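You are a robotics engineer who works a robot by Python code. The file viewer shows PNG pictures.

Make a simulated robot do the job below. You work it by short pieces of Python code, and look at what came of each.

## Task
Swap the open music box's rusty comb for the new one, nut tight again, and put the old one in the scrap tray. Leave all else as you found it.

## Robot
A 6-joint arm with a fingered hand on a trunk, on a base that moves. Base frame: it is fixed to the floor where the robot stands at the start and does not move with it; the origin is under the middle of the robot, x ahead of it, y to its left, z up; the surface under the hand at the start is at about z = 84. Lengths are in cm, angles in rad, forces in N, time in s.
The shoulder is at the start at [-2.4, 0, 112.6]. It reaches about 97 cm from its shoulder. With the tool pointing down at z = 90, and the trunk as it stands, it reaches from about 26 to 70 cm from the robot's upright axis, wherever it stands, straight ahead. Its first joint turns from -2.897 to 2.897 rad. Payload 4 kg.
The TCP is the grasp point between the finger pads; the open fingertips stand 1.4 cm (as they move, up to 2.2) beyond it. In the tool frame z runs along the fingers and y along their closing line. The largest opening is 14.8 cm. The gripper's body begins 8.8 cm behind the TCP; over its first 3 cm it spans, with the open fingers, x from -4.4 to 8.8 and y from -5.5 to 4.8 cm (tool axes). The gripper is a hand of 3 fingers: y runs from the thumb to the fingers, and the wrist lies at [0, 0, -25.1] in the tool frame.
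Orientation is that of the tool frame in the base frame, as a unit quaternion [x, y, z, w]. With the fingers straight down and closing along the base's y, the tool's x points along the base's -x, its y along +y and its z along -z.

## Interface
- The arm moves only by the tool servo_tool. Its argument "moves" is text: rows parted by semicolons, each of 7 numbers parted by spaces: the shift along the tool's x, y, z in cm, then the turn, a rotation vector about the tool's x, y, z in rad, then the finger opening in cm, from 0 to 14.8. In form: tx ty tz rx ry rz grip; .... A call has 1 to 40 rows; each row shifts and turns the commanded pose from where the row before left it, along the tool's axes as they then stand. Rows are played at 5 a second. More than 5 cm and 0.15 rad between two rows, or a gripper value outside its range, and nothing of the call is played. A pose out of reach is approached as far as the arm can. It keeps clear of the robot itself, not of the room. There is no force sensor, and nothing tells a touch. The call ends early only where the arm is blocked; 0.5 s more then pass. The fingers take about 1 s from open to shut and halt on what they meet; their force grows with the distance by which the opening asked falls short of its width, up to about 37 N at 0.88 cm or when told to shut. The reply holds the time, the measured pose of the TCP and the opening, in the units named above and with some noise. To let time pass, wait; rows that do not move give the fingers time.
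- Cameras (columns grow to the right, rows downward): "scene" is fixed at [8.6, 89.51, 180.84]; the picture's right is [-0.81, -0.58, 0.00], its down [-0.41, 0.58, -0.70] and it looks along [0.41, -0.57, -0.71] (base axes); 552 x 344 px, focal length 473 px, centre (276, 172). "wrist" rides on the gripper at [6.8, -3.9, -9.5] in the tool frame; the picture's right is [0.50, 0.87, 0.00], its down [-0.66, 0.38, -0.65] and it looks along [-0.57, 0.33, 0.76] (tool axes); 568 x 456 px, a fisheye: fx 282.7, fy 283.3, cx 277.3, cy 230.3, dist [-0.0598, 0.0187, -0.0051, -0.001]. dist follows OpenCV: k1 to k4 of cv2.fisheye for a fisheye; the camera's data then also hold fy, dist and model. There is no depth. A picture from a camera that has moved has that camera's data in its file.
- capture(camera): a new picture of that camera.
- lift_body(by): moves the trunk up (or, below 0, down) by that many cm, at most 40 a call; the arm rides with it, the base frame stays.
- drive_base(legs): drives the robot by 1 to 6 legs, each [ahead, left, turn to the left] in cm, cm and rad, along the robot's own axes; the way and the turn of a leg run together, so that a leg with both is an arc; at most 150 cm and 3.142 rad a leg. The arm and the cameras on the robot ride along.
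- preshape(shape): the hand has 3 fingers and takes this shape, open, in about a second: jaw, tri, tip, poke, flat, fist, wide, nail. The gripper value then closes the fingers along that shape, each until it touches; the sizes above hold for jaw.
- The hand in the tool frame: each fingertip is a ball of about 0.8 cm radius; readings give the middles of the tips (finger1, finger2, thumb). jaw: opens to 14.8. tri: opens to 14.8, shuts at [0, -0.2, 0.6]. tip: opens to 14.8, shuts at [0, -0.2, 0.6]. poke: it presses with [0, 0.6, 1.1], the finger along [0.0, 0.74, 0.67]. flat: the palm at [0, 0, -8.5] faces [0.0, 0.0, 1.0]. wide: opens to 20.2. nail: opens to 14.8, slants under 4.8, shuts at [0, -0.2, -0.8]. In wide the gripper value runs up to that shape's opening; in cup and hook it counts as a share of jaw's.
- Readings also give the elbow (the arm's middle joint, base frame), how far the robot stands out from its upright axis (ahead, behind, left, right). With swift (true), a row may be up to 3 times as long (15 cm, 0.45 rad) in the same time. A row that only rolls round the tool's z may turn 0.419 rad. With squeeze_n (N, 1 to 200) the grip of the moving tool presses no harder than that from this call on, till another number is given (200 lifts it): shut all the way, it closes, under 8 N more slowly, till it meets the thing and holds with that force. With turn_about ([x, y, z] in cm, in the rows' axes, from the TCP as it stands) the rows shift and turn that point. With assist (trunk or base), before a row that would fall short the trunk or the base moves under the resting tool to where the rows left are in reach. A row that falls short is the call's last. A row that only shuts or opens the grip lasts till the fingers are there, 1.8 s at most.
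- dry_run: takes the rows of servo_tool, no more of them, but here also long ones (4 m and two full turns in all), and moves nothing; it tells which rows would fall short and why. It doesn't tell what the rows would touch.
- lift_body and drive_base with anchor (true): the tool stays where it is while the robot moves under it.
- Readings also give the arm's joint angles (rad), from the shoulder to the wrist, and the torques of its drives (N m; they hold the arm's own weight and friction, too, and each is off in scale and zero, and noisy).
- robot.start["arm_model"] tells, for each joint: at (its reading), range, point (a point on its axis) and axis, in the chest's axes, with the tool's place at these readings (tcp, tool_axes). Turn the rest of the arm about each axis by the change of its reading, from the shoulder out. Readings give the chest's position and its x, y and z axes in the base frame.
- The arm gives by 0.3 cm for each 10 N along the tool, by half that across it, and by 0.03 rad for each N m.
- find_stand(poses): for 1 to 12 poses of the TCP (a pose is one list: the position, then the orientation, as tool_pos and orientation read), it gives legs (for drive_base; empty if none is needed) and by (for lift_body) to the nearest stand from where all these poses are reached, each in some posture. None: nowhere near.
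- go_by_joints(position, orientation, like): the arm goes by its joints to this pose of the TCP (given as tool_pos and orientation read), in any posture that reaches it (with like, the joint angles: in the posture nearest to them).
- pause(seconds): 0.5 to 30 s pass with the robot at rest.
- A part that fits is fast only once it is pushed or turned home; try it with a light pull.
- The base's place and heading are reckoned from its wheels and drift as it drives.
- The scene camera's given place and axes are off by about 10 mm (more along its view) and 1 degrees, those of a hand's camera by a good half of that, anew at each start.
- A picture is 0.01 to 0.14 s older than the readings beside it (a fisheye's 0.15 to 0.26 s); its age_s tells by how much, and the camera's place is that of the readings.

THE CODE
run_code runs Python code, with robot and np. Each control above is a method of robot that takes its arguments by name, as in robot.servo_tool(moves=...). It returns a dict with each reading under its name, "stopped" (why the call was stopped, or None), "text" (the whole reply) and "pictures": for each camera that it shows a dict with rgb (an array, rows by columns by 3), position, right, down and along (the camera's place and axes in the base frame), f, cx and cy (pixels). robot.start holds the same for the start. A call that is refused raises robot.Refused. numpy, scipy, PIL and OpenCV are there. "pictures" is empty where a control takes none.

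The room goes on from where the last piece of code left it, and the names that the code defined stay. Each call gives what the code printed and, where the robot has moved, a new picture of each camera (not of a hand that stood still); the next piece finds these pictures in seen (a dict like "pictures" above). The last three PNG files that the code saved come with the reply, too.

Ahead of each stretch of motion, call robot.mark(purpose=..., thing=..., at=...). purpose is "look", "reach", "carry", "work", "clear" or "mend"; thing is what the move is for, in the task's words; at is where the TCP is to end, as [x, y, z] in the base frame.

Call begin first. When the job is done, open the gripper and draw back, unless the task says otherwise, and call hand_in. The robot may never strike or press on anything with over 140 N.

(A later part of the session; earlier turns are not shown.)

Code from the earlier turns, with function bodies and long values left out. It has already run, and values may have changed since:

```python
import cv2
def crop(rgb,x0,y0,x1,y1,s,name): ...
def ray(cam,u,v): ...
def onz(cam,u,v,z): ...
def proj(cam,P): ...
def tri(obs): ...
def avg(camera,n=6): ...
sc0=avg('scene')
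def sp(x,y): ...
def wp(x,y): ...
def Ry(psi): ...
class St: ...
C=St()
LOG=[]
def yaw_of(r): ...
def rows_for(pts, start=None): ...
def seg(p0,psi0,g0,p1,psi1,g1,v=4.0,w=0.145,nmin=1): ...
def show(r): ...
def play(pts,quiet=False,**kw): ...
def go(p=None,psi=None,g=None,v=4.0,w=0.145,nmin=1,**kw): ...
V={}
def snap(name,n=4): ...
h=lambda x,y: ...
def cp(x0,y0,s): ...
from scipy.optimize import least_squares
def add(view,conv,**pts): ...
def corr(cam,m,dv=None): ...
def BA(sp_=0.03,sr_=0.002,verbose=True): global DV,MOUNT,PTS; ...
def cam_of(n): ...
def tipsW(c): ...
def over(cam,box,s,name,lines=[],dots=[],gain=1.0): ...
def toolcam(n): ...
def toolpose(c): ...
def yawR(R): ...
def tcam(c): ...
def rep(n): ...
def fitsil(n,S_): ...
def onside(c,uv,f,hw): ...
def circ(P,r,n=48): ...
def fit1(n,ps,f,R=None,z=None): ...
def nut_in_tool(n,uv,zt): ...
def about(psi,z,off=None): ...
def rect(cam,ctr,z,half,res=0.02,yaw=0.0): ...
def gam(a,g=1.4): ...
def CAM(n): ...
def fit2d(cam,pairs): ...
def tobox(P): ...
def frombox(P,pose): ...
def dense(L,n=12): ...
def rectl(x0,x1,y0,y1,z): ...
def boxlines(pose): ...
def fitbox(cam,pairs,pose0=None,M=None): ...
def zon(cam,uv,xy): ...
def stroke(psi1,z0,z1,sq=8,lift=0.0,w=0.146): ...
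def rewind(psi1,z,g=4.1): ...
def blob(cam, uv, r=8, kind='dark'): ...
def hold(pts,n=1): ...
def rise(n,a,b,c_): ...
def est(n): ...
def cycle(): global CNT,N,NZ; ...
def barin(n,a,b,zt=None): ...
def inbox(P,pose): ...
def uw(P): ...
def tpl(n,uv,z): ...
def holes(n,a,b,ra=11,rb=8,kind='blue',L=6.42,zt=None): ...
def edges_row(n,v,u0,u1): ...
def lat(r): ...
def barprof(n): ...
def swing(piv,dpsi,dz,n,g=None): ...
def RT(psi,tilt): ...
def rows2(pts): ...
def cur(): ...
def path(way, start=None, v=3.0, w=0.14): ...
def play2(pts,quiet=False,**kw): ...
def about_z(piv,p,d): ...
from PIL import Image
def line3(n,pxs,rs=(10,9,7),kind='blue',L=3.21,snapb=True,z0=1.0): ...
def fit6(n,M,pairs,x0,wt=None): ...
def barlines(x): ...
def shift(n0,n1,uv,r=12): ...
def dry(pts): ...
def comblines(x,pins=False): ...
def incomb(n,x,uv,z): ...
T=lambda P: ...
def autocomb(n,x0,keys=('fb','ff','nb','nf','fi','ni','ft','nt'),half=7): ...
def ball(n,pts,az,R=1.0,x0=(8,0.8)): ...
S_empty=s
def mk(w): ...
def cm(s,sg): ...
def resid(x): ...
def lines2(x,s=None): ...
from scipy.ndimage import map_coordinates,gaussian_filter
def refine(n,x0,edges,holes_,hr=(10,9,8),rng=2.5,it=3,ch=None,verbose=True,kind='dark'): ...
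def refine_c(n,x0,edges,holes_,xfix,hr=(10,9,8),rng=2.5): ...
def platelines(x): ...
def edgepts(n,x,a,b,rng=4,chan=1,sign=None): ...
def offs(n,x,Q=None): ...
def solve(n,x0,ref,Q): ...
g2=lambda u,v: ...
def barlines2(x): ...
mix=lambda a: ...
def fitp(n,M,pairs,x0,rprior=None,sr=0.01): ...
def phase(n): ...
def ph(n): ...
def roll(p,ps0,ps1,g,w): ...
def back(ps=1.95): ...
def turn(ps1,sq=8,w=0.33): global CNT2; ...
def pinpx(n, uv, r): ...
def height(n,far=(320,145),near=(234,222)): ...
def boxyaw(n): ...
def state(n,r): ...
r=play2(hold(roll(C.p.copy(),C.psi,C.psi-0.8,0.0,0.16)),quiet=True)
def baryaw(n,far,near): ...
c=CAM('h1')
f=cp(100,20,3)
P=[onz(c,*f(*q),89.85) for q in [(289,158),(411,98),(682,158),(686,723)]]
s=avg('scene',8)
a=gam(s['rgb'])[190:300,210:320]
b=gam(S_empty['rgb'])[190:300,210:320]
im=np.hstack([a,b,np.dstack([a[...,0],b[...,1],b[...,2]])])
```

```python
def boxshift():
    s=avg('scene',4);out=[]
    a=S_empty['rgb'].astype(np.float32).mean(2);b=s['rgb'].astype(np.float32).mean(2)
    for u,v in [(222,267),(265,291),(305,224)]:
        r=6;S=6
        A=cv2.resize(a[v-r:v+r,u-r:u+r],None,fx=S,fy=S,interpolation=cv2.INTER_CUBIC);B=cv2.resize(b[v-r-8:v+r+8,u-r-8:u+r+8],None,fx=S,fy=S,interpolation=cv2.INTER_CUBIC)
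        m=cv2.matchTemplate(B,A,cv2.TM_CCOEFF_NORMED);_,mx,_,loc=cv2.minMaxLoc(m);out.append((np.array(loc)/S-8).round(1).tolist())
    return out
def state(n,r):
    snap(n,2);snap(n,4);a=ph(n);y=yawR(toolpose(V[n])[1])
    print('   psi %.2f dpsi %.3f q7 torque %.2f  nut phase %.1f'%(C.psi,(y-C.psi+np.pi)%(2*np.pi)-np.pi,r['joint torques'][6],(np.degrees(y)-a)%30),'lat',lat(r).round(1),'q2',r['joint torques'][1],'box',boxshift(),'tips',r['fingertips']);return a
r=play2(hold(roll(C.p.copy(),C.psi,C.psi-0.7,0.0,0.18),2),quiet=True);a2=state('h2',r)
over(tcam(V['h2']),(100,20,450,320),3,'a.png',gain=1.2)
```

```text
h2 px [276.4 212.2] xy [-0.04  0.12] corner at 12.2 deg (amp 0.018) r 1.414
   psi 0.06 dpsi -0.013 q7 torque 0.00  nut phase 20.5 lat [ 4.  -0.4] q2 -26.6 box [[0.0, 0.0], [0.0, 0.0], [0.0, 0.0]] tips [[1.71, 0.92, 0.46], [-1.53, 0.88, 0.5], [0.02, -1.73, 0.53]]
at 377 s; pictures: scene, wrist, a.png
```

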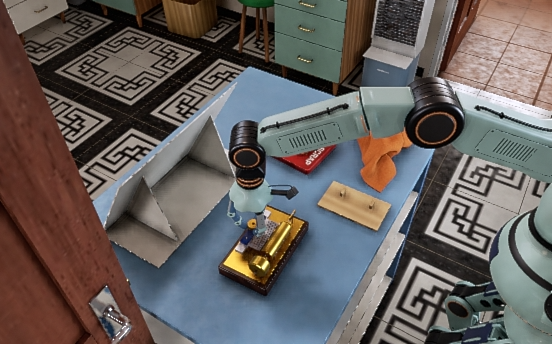

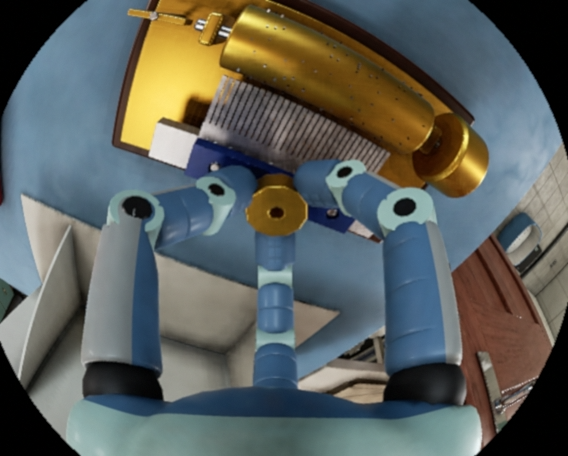

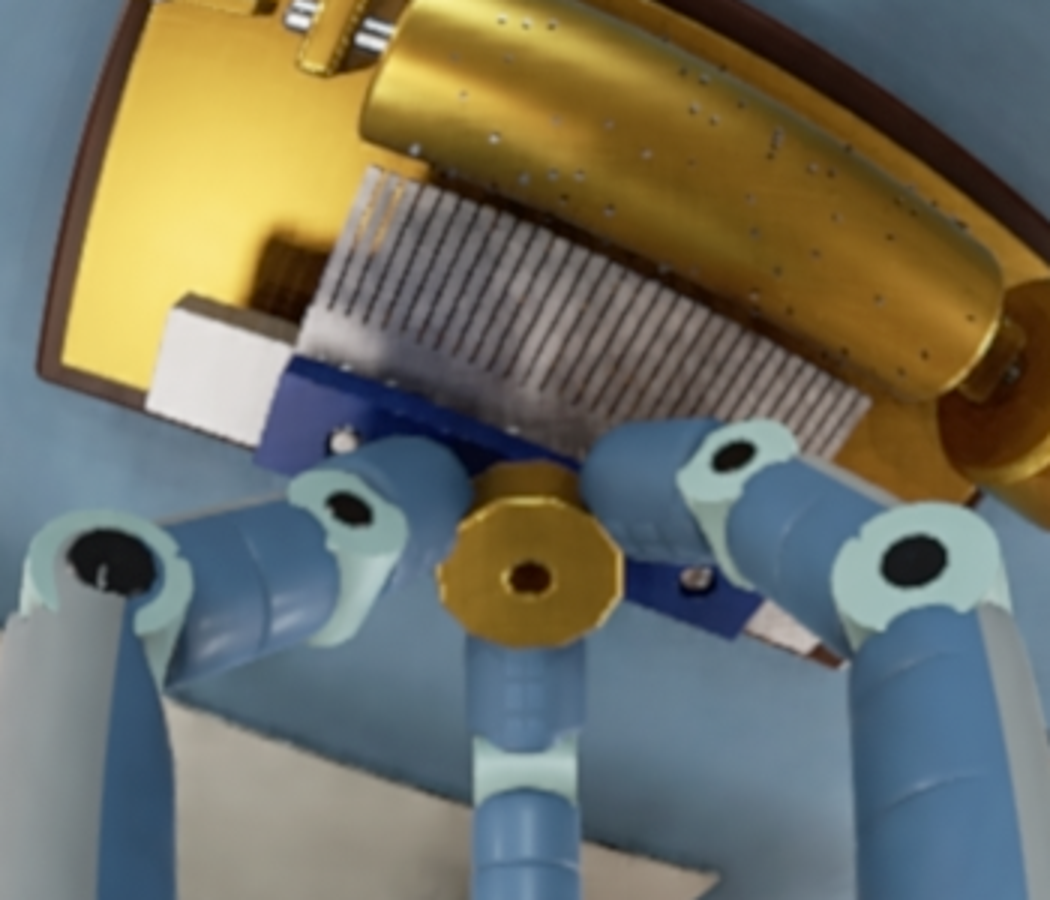

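```python
k=3;p=C.p+[0.12,0,-0.02];first=True
while C.psi>-3.3:
    pts=([(p,C.psi-0.1,C.tilt,0.0)] if first else [])
    pts+=roll(p,C.psi-(0.1 if first else 0),C.psi-0.62,0.0,0.18);first=False
    r=play2(hold(pts,2),quiet=True);a=state('h%d'%k,r);k+=1
    lag=(15.1-a)%30;bs=np.abs(boxshift()).max()
    if (6.5<lag<27) or bs>0.4 or abs(r['joint torques'][6])>0.14: break
over(tcam(V['h%d'%(k-1)]),(100,20,450,320),3,'a.png',gain=1.2)
```

```text
h3 px [275.9 211.5] xy [-0.02  0.08] corner at 8.4 deg (amp 0.017) r 1.372
   psi -0.56 dpsi -0.017 q7 torque 0.05  nut phase 18.5 lat [-0.3 -3.7] q2 -27.63 box [[0.0, 0.0], [0.2, 0.0], [0.0, 0.0]] tips [[1.71, 0.92, 0.46], [-1.53, 0.88, 0.5], [0.02, -1.73, 0.53]]
at 378 s; pictures: scene, wrist, a.png
```

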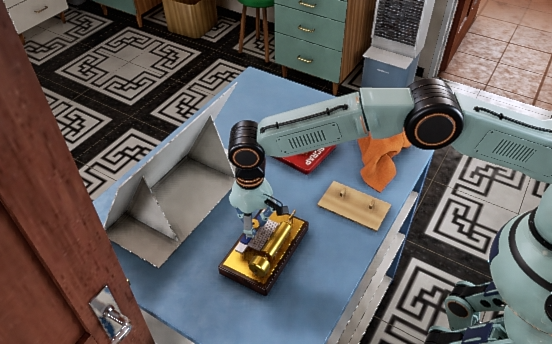

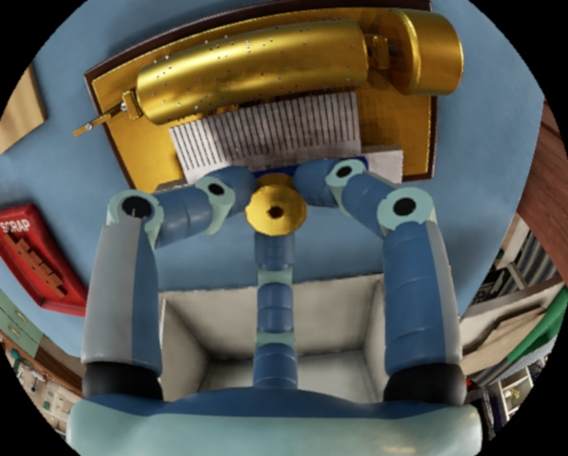

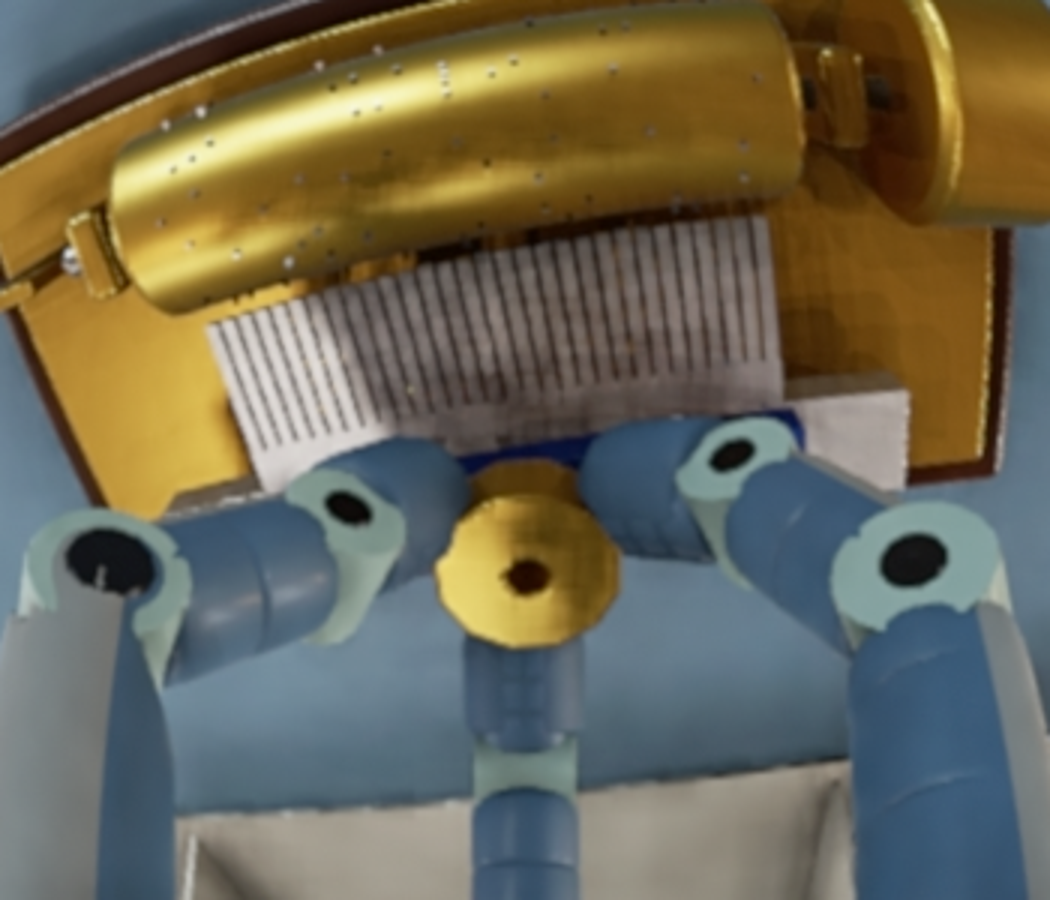

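```python
off=np.array([-0.02,0.09,0]);AX2=C.p+[0,-0.12,-0.05]+Ry(C.psi).apply(off)
def orbit(ps1,w=0.146):
    n=int(np.ceil(abs(ps1-C.psi)/w));return [(AX2-Ry(C.psi+(ps1-C.psi)*t).apply(off),C.psi+(ps1-C.psi)*t,C.tilt,0.0) for t in np.arange(1,n+1)/n]
while C.psi>-3.3:
    r=play2(hold(orbit(C.psi-0.58),2),quiet=True);a=state('h%d'%k,r);k+=1
    lag=(15.1-a)%30;bs=np.abs(boxshift()).max()
    if (9.5<lag<30) or bs>0.4 or abs(r['joint torques'][6])>0.14: break
over(tcam(V['h%d'%(k-1)]),(100,20,450,320),3,'a.png',gain=1.2)
```

```text
h4 px [275.  211.7] xy [-0.05  0.05] corner at 10.8 deg (amp 0.018) r 1.365
   psi -1.14 dpsi -0.014 q7 torque 0.03  nut phase 13.1 lat [-2.9 -3.1] q2 -28.6 box [[0.0, 0.0], [0.0, 0.0], [0.0, 0.0]] tips [[1.71, 0.92, 0.46], [-1.52, 0.76, 0.52], [0.02, -1.73, 0.53]]
h5 px [275.  211.6] xy [-0.04  0.05] corner at 10.7 deg (amp 0.017) r 1.407
   psi -1.72 dpsi -0.012 q7 torque 0.05  nut phase 10.0 lat [-4.2 -2.7] q2 -28.75 box [[0.0, 0.0], [0.0, 0.0], [0.0, 0.0]] tips [[1.56, 0.86, 0.54], [-1.61, 0.88, 0.51], [0.02, -1.73, 0.53]]
h6 px [275.1 212.6] xy [-0.09  0.08] corner at 10.7 deg (amp 0.017) r 1.430
   psi -2.30 dpsi -0.014 q7 torque 0.05  nut phase 6.7 lat [-6.4 -2.6] q2 -28.94 box [[-0.2, 0.2], [0.0, 0.0], [0.0, 0.0]] tips [[1.56, 0.86, 0.54], [-1.61, 0.88, 0.51], [0.02, -1.73, 0.53]]
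h7 px [276.5 212.7] xy [-0.06  0.14] corner at 5.7 deg (amp 0.016) r 1.430
   psi -2.88 dpsi -0.008 q7 torque 0.17  nut phase 8.9 lat [-7.7 -1.6] q2 -28.63 box [[-0.2, 0.2], [0.2, 0.0], [-0.2, 0.0]] tips [[1.74, 0.77, 0.46], [-1.42, 0.97, 0.47], [0.02, -1.73, 0.53]]
at 384 s; pictures: scene, wrist, a.png
```

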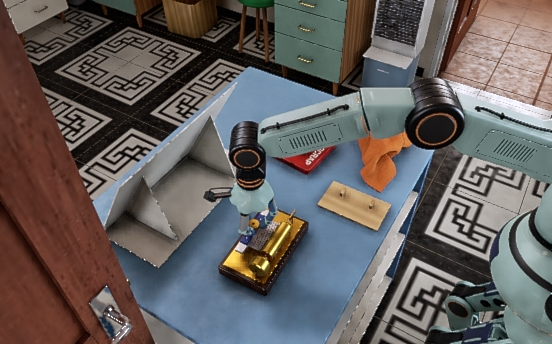

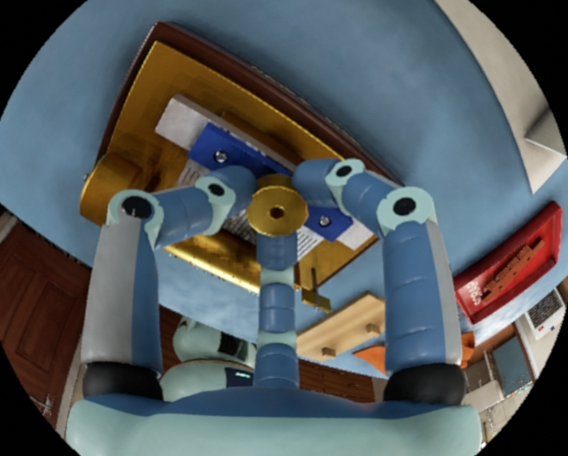

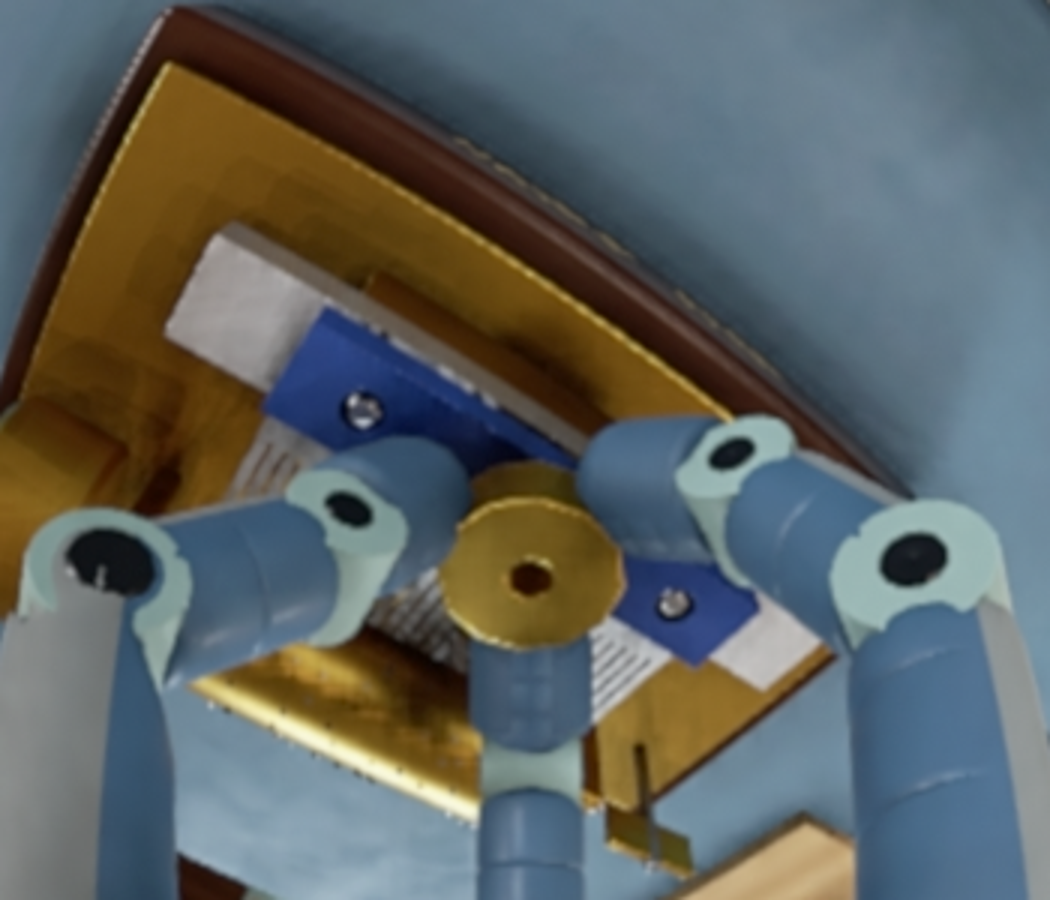

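```python
p=C.p+[-0.27,-0.06,-0.2]
r=play2(hold(path([dict(p=p,n=2),dict(psi=C.psi-0.15,w=0.05)]),3),quiet=True);a=state('h8',r)
print(r['joint torques'])
over(tcam(V['h8']),(190,130,370,290),5,'a.png',gain=1.2)
```

```text
h8 px [277.8 212.6] xy [-0.03  0.19] corner at 4.2 deg (amp 0.017) r 1.437
   psi -3.03 dpsi -0.001 q7 torque 0.22  nut phase 2.2 lat [0.4 0.8] q2 -23.79 box [[-0.2, 0.2], [0.0, 0.0], [-0.2, 0.0]] tips [[1.7, 0.93, 0.53], [-1.39, 0.93, 0.47], [0.05, -1.7, 0.37]]
[-0.04, -23.79, 0.1, -5.17, -0.27, 0.27, 0.22]
at 386 s; pictures: scene, wrist, a.png
```

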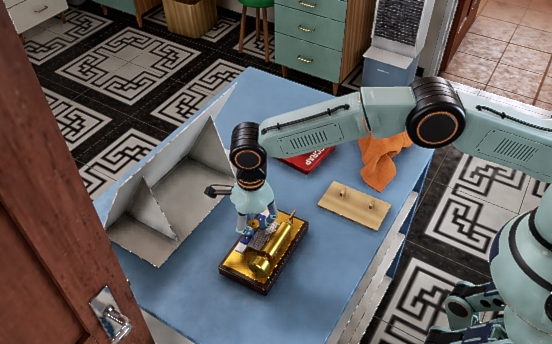

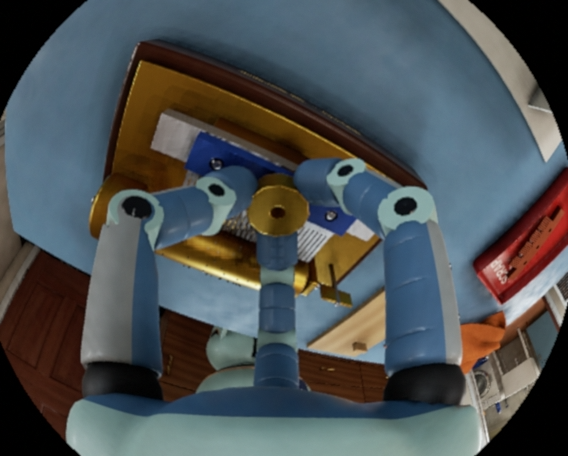

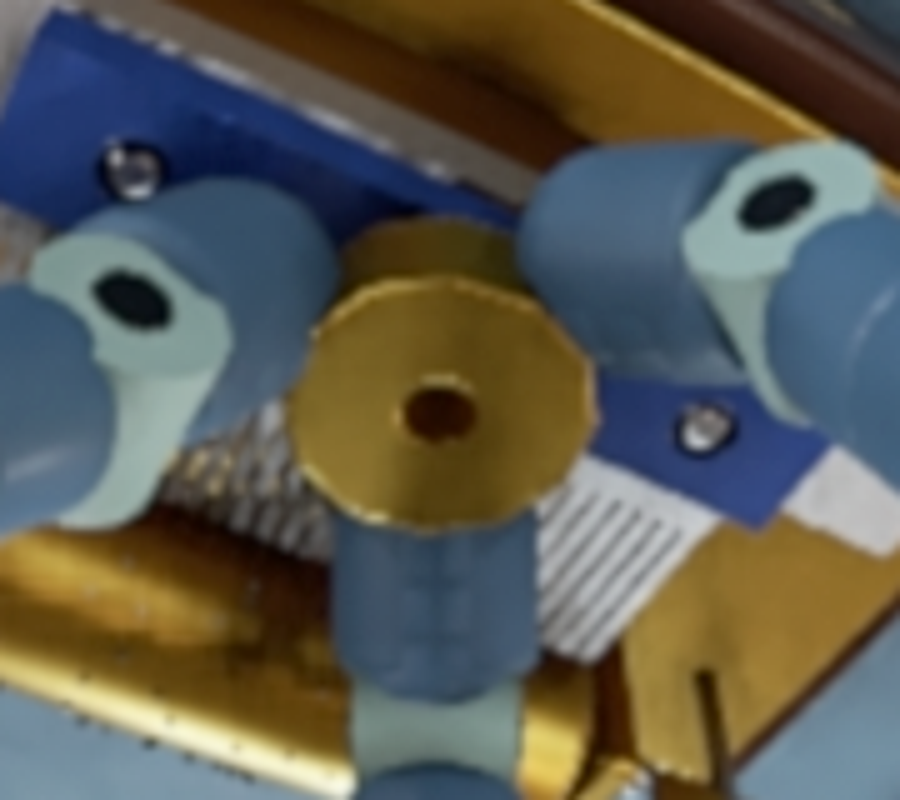

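```python
r=play2(hold(path([dict(psi=C.psi-0.08,w=0.04)]),3),quiet=True);a=state('h9',r)
p0=C.p.copy()
robot.mark(purpose='clear',thing='nut',at=[50,30,104])
r=play2([(p0,C.psi,C.tilt,5.0)],quiet=True)
r=play2(hold(path([dict(p=p0+[0,0,1.0],g=5.5,v=1.0),dict(p=p0+[0,0,3.2],g=7,v=1.2)]),2))
snap('i1',6);rep('i1')
over(tcam(V['i1']),(130,20,430,300),4,'a.png',gain=1.2)
```

```text
h9 px [276.8 212.6] xy [-0.05  0.15] corner at 5.4 deg (amp 0.015) r 1.435
   psi -3.11 dpsi -0.000 q7 torque 0.32  nut phase 26.4 lat [-0.4  2.8] q2 -23.03 box [[0.0, 0.0], [0.2, 0.0], [-0.2, 0.0]] tips [[1.7, 0.93, 0.53], [-1.42, 0.9, 0.44], [0.0, -1.62, 0.53]]
t 390.0 pos [54.62, 38.19, 95.84] err [ 0.   -0.02  0.06] psi -3.110 dpsi -0.006 tilt [0.006 0.   ] open 6.95 stop None
   tips [[3.65, 2.13, 0.57], [-3.69, 2.15, 0.57], [-0.03, -4.3, 0.61]] q [-0.604, 0.948, 0.0, 0.824, -0.082, 1.258, 2.171] tau [-0.9, -24.45, -0.41, -7.15, -0.11, 0.22, 0.06]
   lateral [0.6 0.1]
i1 true [54.563 38.145 95.891] minus cmd [-0.052 -0.068  0.111] dpsi -0.0072 tilt [ 0.007 -0.   ]
at 390 s; pictures: scene, wrist, a.png
```

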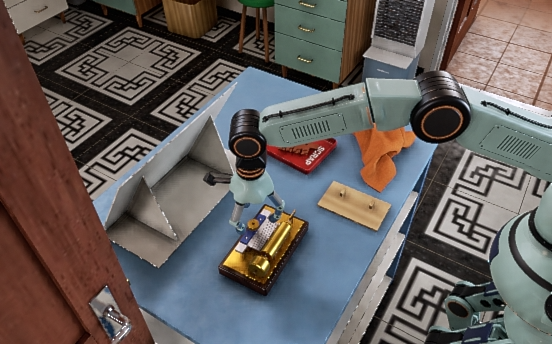

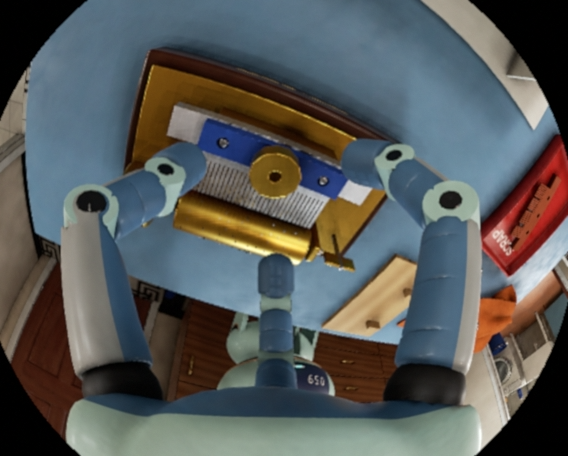

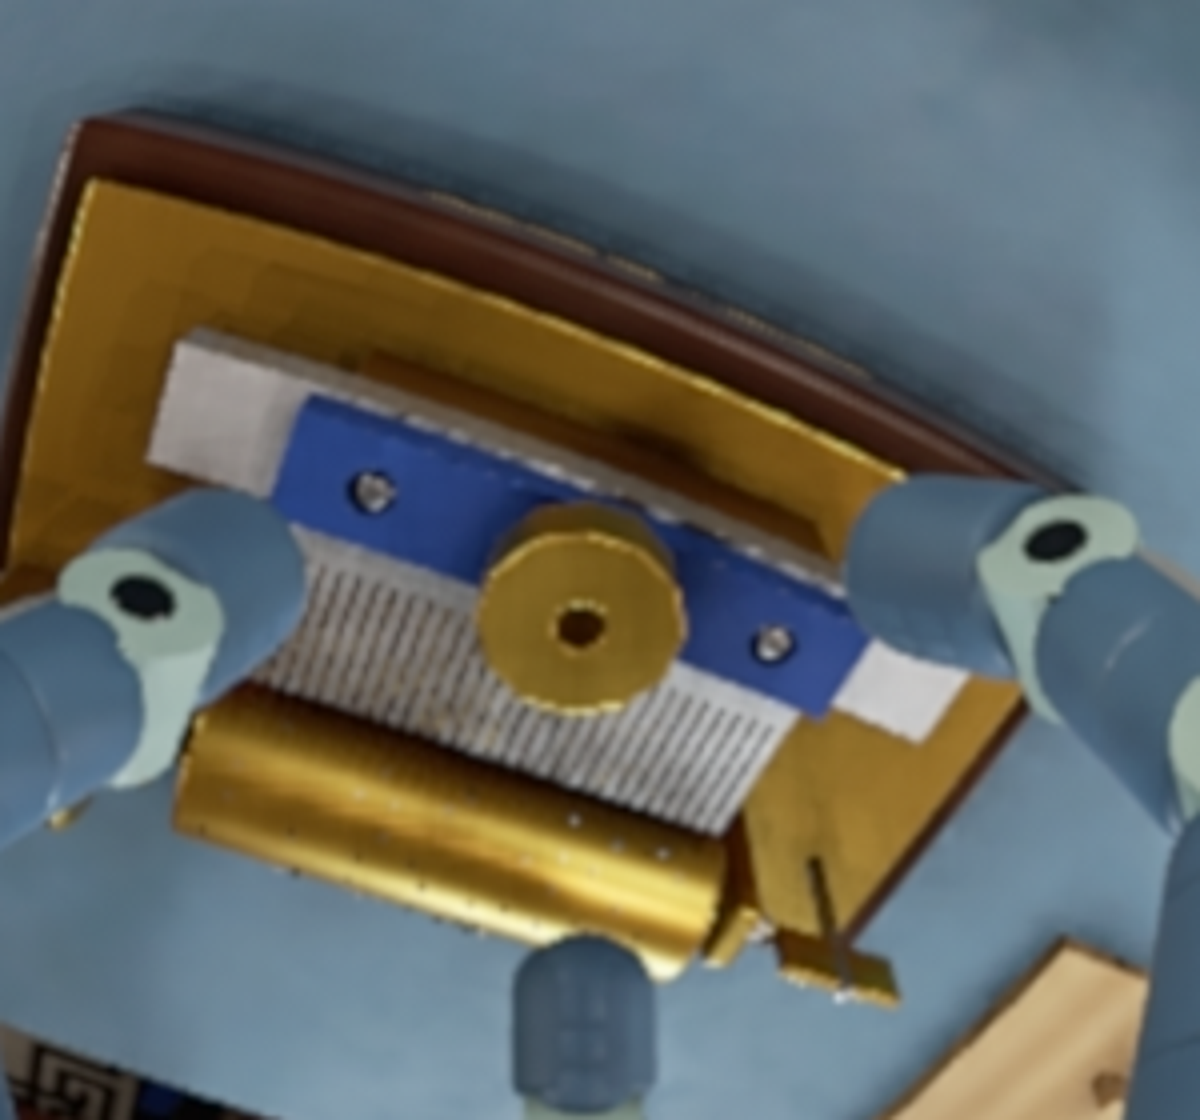

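```python
n='i1';a=pinpx(n,(222.8,142.5),8);b=pinpx(n,(322.7,180.7),8);cz=tcam(V[n])['position'][2]
z=cz+(5-cz)*6.42/np.linalg.norm(tpl(n,a,5)-tpl(n,b,5));m=(tpl(n,a,z)+tpl(n,b,z))/2
uv=blob(V[n],(274.7,176),8,'dark');o,d=ray(tcam(V[n]),*uv);t=((m[:2]-o[:2])@d[:2])/(d[:2]@d[:2]);P=o+d*t
print('nut top above bar',z-P[2],'bar top z',est(n)[2]-z)
tc=tcam(V[n]);lum=gaussian_filter(V[n]['rgb'][...,0].astype(float)-V[n]['rgb'][...,2]*0.5,0.5);th=np.arange(0,360,2)*np.pi/180;rr=np.arange(1.2,1.65,0.01);R=[]
for a_ in th:
    u=proj(tc,P+np.c_[rr*np.cos(a_),rr*np.sin(a_),0*rr]);R.append(rr[np.argmin(np.gradient(map_coordinates(lum,[u[:,1],u[:,0]],order=3)))])
R=np.array(R);A=np.c_[np.ones_like(th),np.cos(th),np.sin(th),np.cos(2*th),np.sin(2*th),np.cos(12*th),np.sin(12*th)];w=np.ones(len(th))
for _ in range(6): c=np.linalg.lstsq(A*w[:,None],R*w,rcond=None)[0];w=1/(1+((R-A@c)/0.025)**2)
ang=np.degrees(np.arctan2(c[6],c[5]))/12;print('phase',(np.degrees(yawR(toolpose(V[n])[1]))-ang)%30,np.hypot(c[5],c[6]))
robot.mark(purpose='clear',thing='music box',at=[42,20,108])
r=play2(hold(path([dict(p=[53.5,36.5,100.5],g=9,v=2.5),dict(p=[47,27,106],g=13,v=3.5),dict(p=[42,20,108],g=14.8,v=2.5)]),2))
snap('i2',4)
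s=avg('scene',8)
A_=np.hstack([gam(sc0['rgb'],1.2)[60:320,90:450],gam(s['rgb'],1.2)[60:320,90:450]]);Image.fromarray(A_).resize((1800,650),Image.BICUBIC).save('a.png')
B_=np.hstack([gam(sc0['rgb'],1.3)[190:300,210:320],gam(s['rgb'],1.3)[190:300,210:320]]);Image.fromarray(B_).resize((1540,770),Image.BICUBIC).save('b.png')
```

```text
nut top above bar 1.7944060696640918 bar top z 90.5898786211144
phase 27.96934440503844 0.01554174193968359
t 392.8 pos [41.82, 20.07, 108.12] err [-0.18  0.07  0.12] psi -3.110 dpsi -0.014 tilt [0.006 0.   ] open 14.79 stop None
   tips [[7.08, 4.2, 0.72], [-7.12, 4.09, 0.6], [0.0, -8.22, 0.58]] q [-0.457, 0.23, 0.0, 1.724, -0.068, 1.065, 2.04] tau [-0.45, -14.92, -0.09, -6.67, -0.21, 0.12, 0.11]
   lateral [0.1 0.2]
at 393 s; pictures: scene, wrist, a.png, b.png
```

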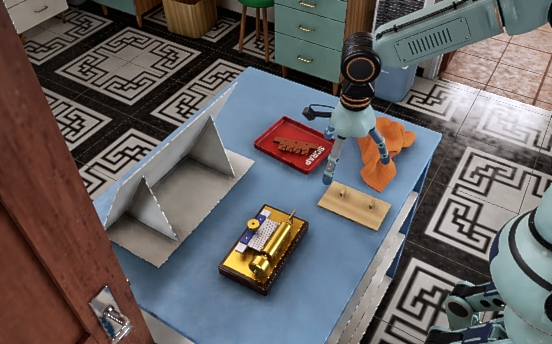

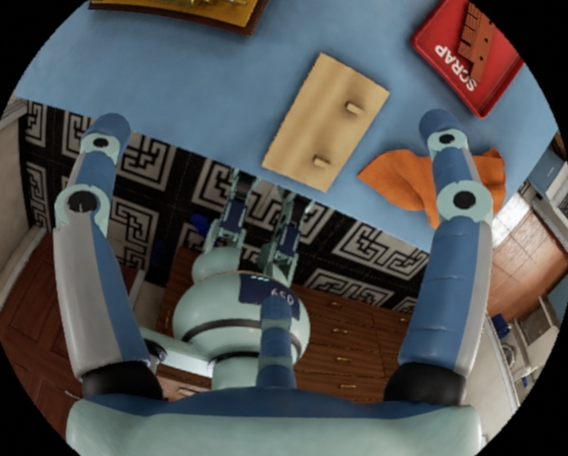

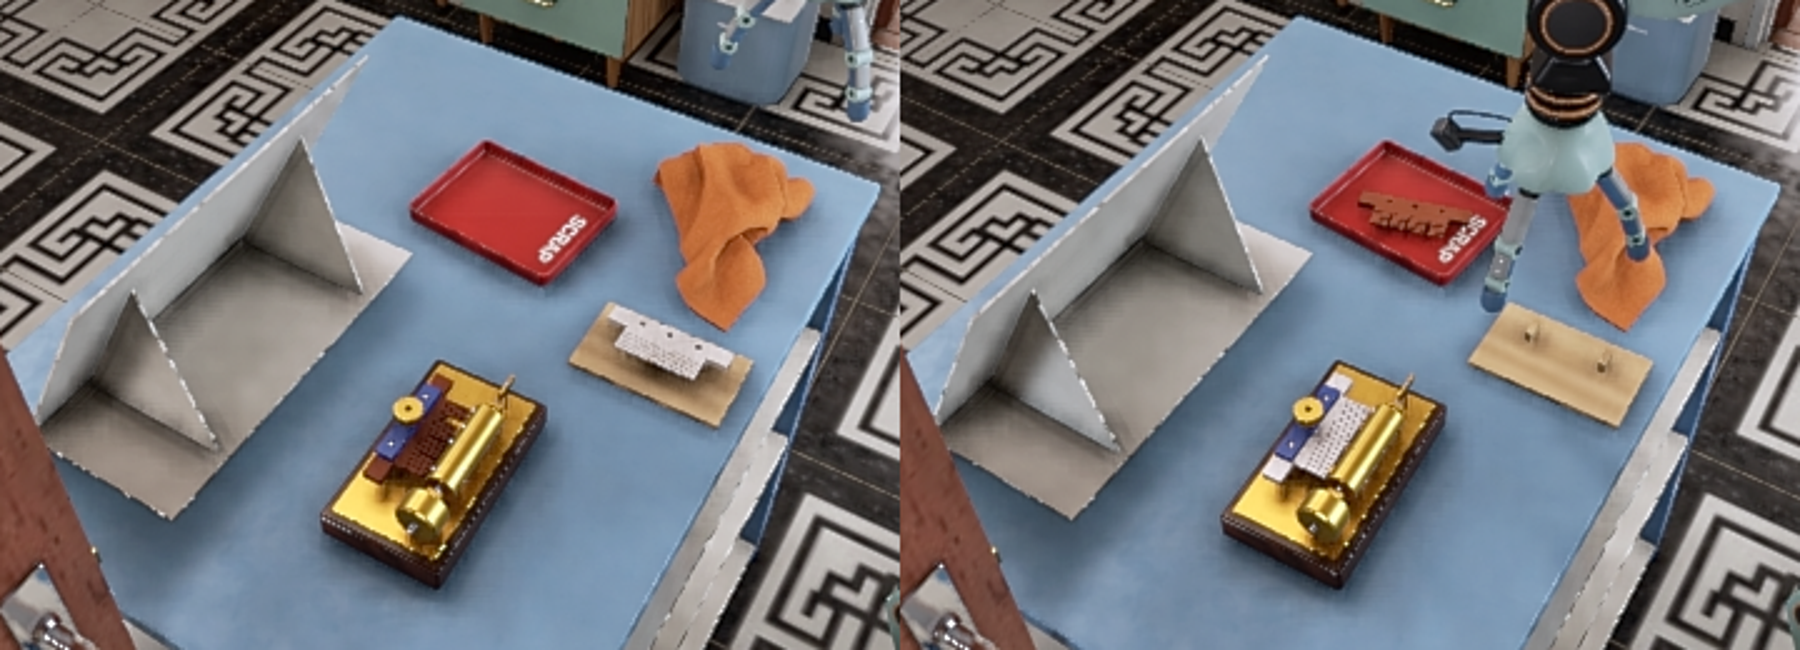

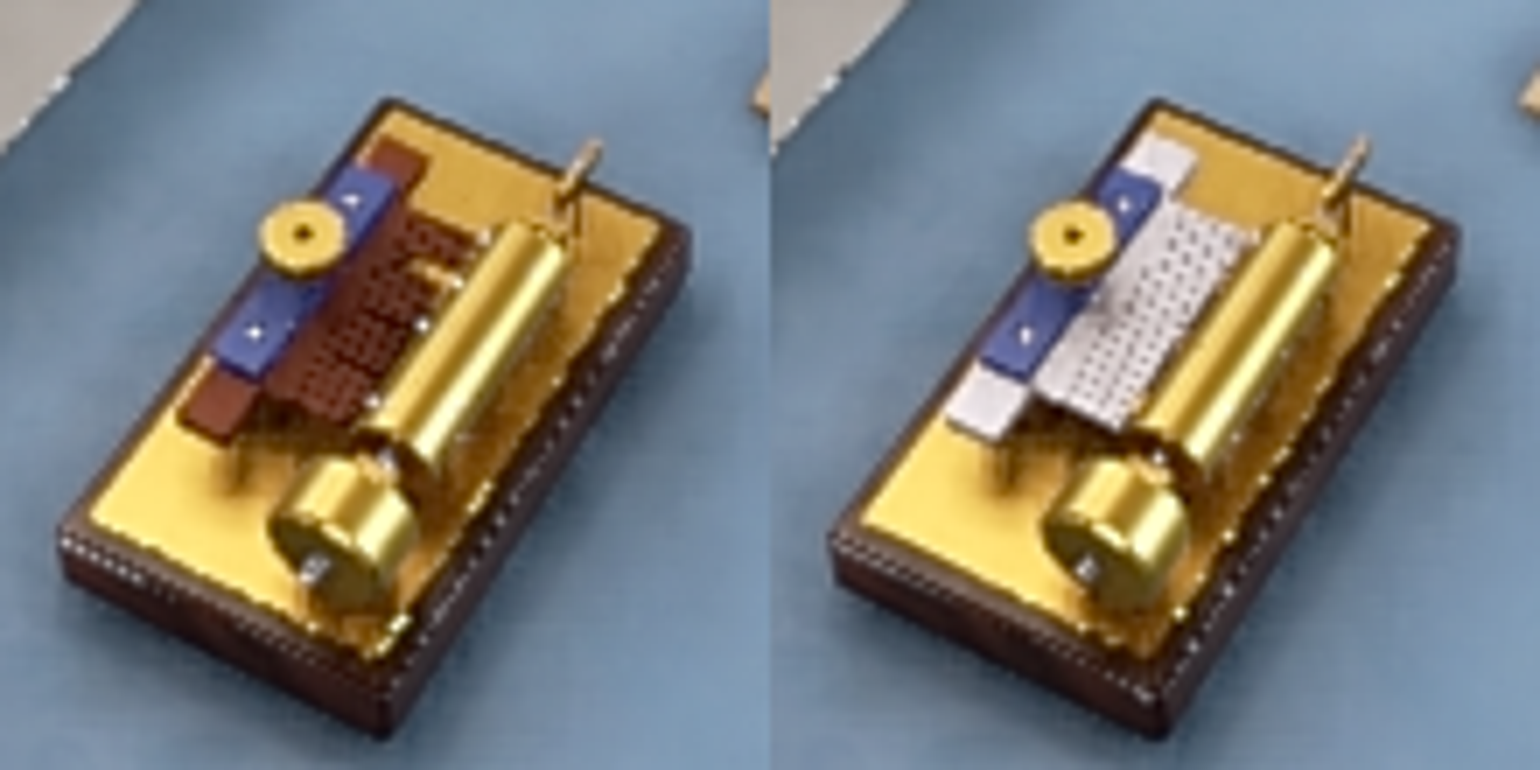

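```python
def sub(a,b,uv,r):
    u,v=uv;S=10
    A=cv2.resize(a[v-r:v+r+1,u-r:u+r+1],None,fx=S,fy=S,interpolation=cv2.INTER_CUBIC);B=cv2.resize(b[v-r-3:v+r+4,u-r-3:u+r+4],None,fx=S,fy=S,interpolation=cv2.INTER_CUBIC)
    m=cv2.matchTemplate(B,A,cv2.TM_CCOEFF_NORMED);_,mx,_,loc=cv2.minMaxLoc(m);return (np.array(loc)/S-3).round(1),round(mx,2)
Y=lambda im:(im[...,1].astype(np.float32)+im[...,0]-2*im[...,2].astype(np.float32)).clip(60,None)
a,b=sc0['rgb'],s['rgb']
print('nut',sub(Y(a),Y(b),(253,223),6))
L=lambda im:im.astype(np.float32).mean(2)
for nm,uv in [('plate far corner',(266,205)),('plate near-left corner',(222,265)),('right corner',(304,223)),('barrel',(259,265)),('tray',(285,120)),('board',(378,226))]: print(nm,sub(L(a),L(b),uv,5))
# the same measure, in like views, before loosening and now
for n,pa,pb,pc in [('h7',(220.7,156.5),(324.5,221),(276.5,212.7)),('h8',(216,164),(331,215.5),(277.8,212.6))]:
    A_=pinpx(n,pa,9);B_=pinpx(n,pb,8);cz=tcam(V[n])['position'][2];z=cz+(3-cz)*6.42/np.linalg.norm(tpl(n,A_,3)-tpl(n,B_,3));m=(tpl(n,A_,z)+tpl(n,B_,z))/2
    o,d=ray(tcam(V[n]),*pc);t=((m[:2]-o[:2])@d[:2])/(d[:2]@d[:2]);P=o+d*t;print(n,z-P[2],(P-m)[:2])
over(tcam(V['w4']),(170,100,390,250),5,'a.png',gain=1.2)
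```

```text
nut (array([0. , 0.3]), 1.0)
plate far corner (array([-0.4,  0. ]), 0.69)
plate near-left corner (array([0.4, 0.3]), 0.94)
right corner (array([-0.1, -0.2]), 0.95)
barrel (array([0.4, 0.2]), 0.98)
tray (array([0., 0.]), 1.0)
board (array([0.1, 0. ]), 0.97)
h7 1.7847155051577293 [0.007 0.011]
h8 1.7813956740378387 [0.021 0.036]
at 393 s; pictures: a.png
```

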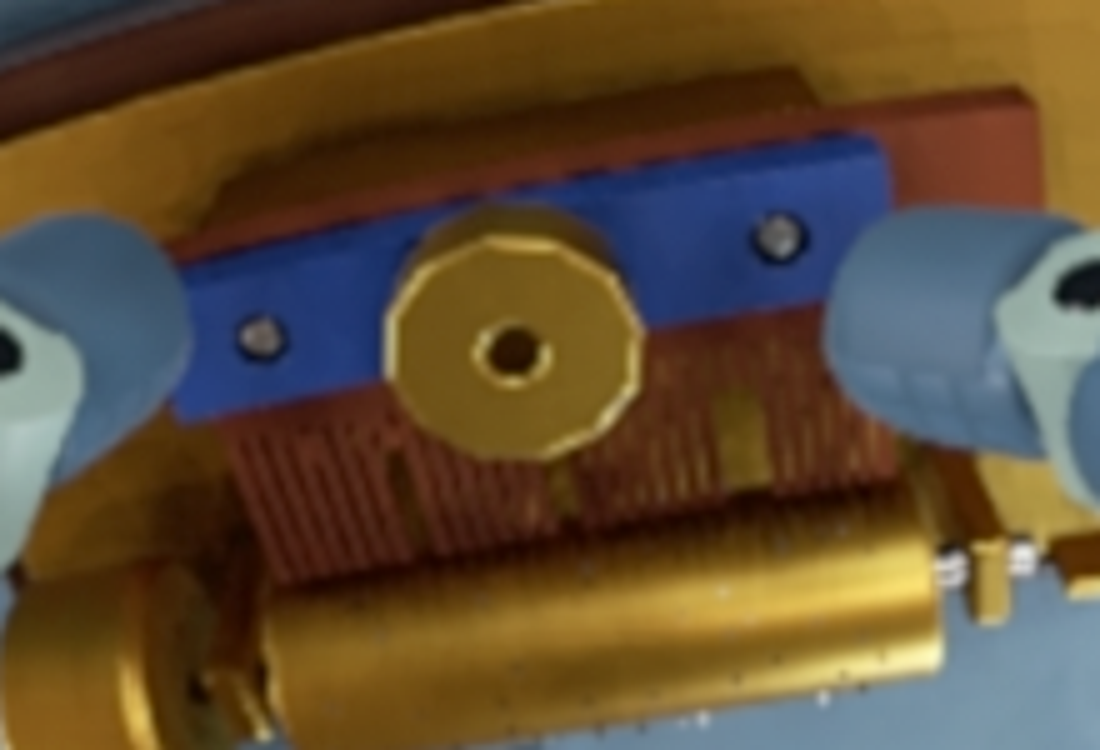

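```python
def bright(n,uv,r=3.2):
    im=V[n]['rgb'].astype(np.float32);u,v=uv
    for it in range(5):
        x0,y0=int(round(u))-7,int(round(v))-7;P=cv2.resize(im[y0:y0+15,x0:x0+15],None,fx=8,fy=8,interpolation=cv2.INTER_CUBIC)
        X,Y_=np.meshgrid(x0+(np.arange(120)+.5)/8-.5,y0+(np.arange(120)+.5)/8-.5);w=np.clip((P[...,0]-45)/25,0,1)*(np.hypot(X-u,Y_-v)<r+1.2)
        u,v=(w*X).sum()/w.sum(),(w*Y_).sum()/w.sum()
    return np.array([u,v])
for n,f,qs in [('w4',cp(170,100,5),[(261,338),(781,237),(514,351)]),('i1',cp(130,20,4),[(374,493),(773,645),(580,626)])]:
    A_,B_=bright(n,f(*qs[0])),bright(n,f(*qs[1]));uv=blob(V[n],f(*qs[2]),8,'dark');cz=tcam(V[n])['position'][2]
    z=cz+(5-cz)*6.4/np.linalg.norm(tpl(n,A_,5)-tpl(n,B_,5));m=(tpl(n,A_,z)+tpl(n,B_,z))/2
    o,d=ray(tcam(V[n]),*uv);t=((m[:2]-o[:2])@d[:2])/(d[:2]@d[:2]);P=o+d*t;print(n,'nut top above pin tops %.3f'%(z-P[2]))
```

```text
w4 nut top above pin tops 1.729
i1 nut top above pin tops 1.821
at 393 s; pictures: none, as the robot has not moved
```

```python
def obs(n,pa,pb,ra=9,rb=7,nuv=None):
    A_=pinpx(n,pa,ra);B_=pinpx(n,pb,rb);tc=tcam(V[n]);cz=tc['position'][2]
    z=cz+(3-cz)*6.42/np.linalg.norm(tpl(n,A_,3)-tpl(n,B_,3));A3,B3=tpl(n,A_,z),tpl(n,B_,z);m=(A3+B3)/2
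    uv=phase(n)[0] if nuv is None else blob(V[n],nuv,8,'dark');o,d=ray(tc,*uv);R_=toolpose(V[n])[1]
    return R_.apply(o-m),R_.apply(d),A_,B_
pitch=0.1016/(2*np.pi)
sets={'now':[('ta4',(321,146.5),(234.6,224),15.95),('ta5',(322,148.7),(233.3,225),10.2),('h1',(248.5,135.3),(298.4,234.2),3.85),('h2',(215,166.7),(331.5,212.5),3.1),('h7',(220.7,156.5),(324.5,221),0.22),('h8',(216,164),(331,215.5),0.1)],
      'start':[('w12',(324.8,153.8),(236,228.3),5.9),('w13',(324.4,153.8),(235.2,227.3),5.9),('w16',(321.5,147.5),(233,223.6),11.7)]}
for k,S_ in sets.items():
    O=[(obs(n,a,b)[:2],rem) for n,a,b,rem in S_]
    if k=='now': O.append((obs('i1',(222.8,142.5),(322.7,180.7),8,8,(274.7,176))[:2],0))
    else: O.append((obs('w4',(221.8,167.2),(325.8,147),8,8,(272.4,169.8))[:2],0))
    def res(x): return np.concatenate([np.cross(x+[0,0,rem*pitch]-o,d/np.linalg.norm(d)) for (o,d),rem in O]+([0.3*x[:2]] if k=='start' else []))
    s_=least_squares(res,[0,0,1.7]);print(k,'nut top centre relative to the bar top centre',s_.x.round(3),'rms',np.std(s_.fun).round(3))
```

```text
now nut top centre relative to the bar top centre [ 0.002 -0.026  1.748] rms 0.03
start nut top centre relative to the bar top centre [-0.025 -0.02   1.68 ] rms 0.009
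at 393 s; pictures: none, as the robot has not moved
```

Request:
hand_in()

```text
Handed in.
```

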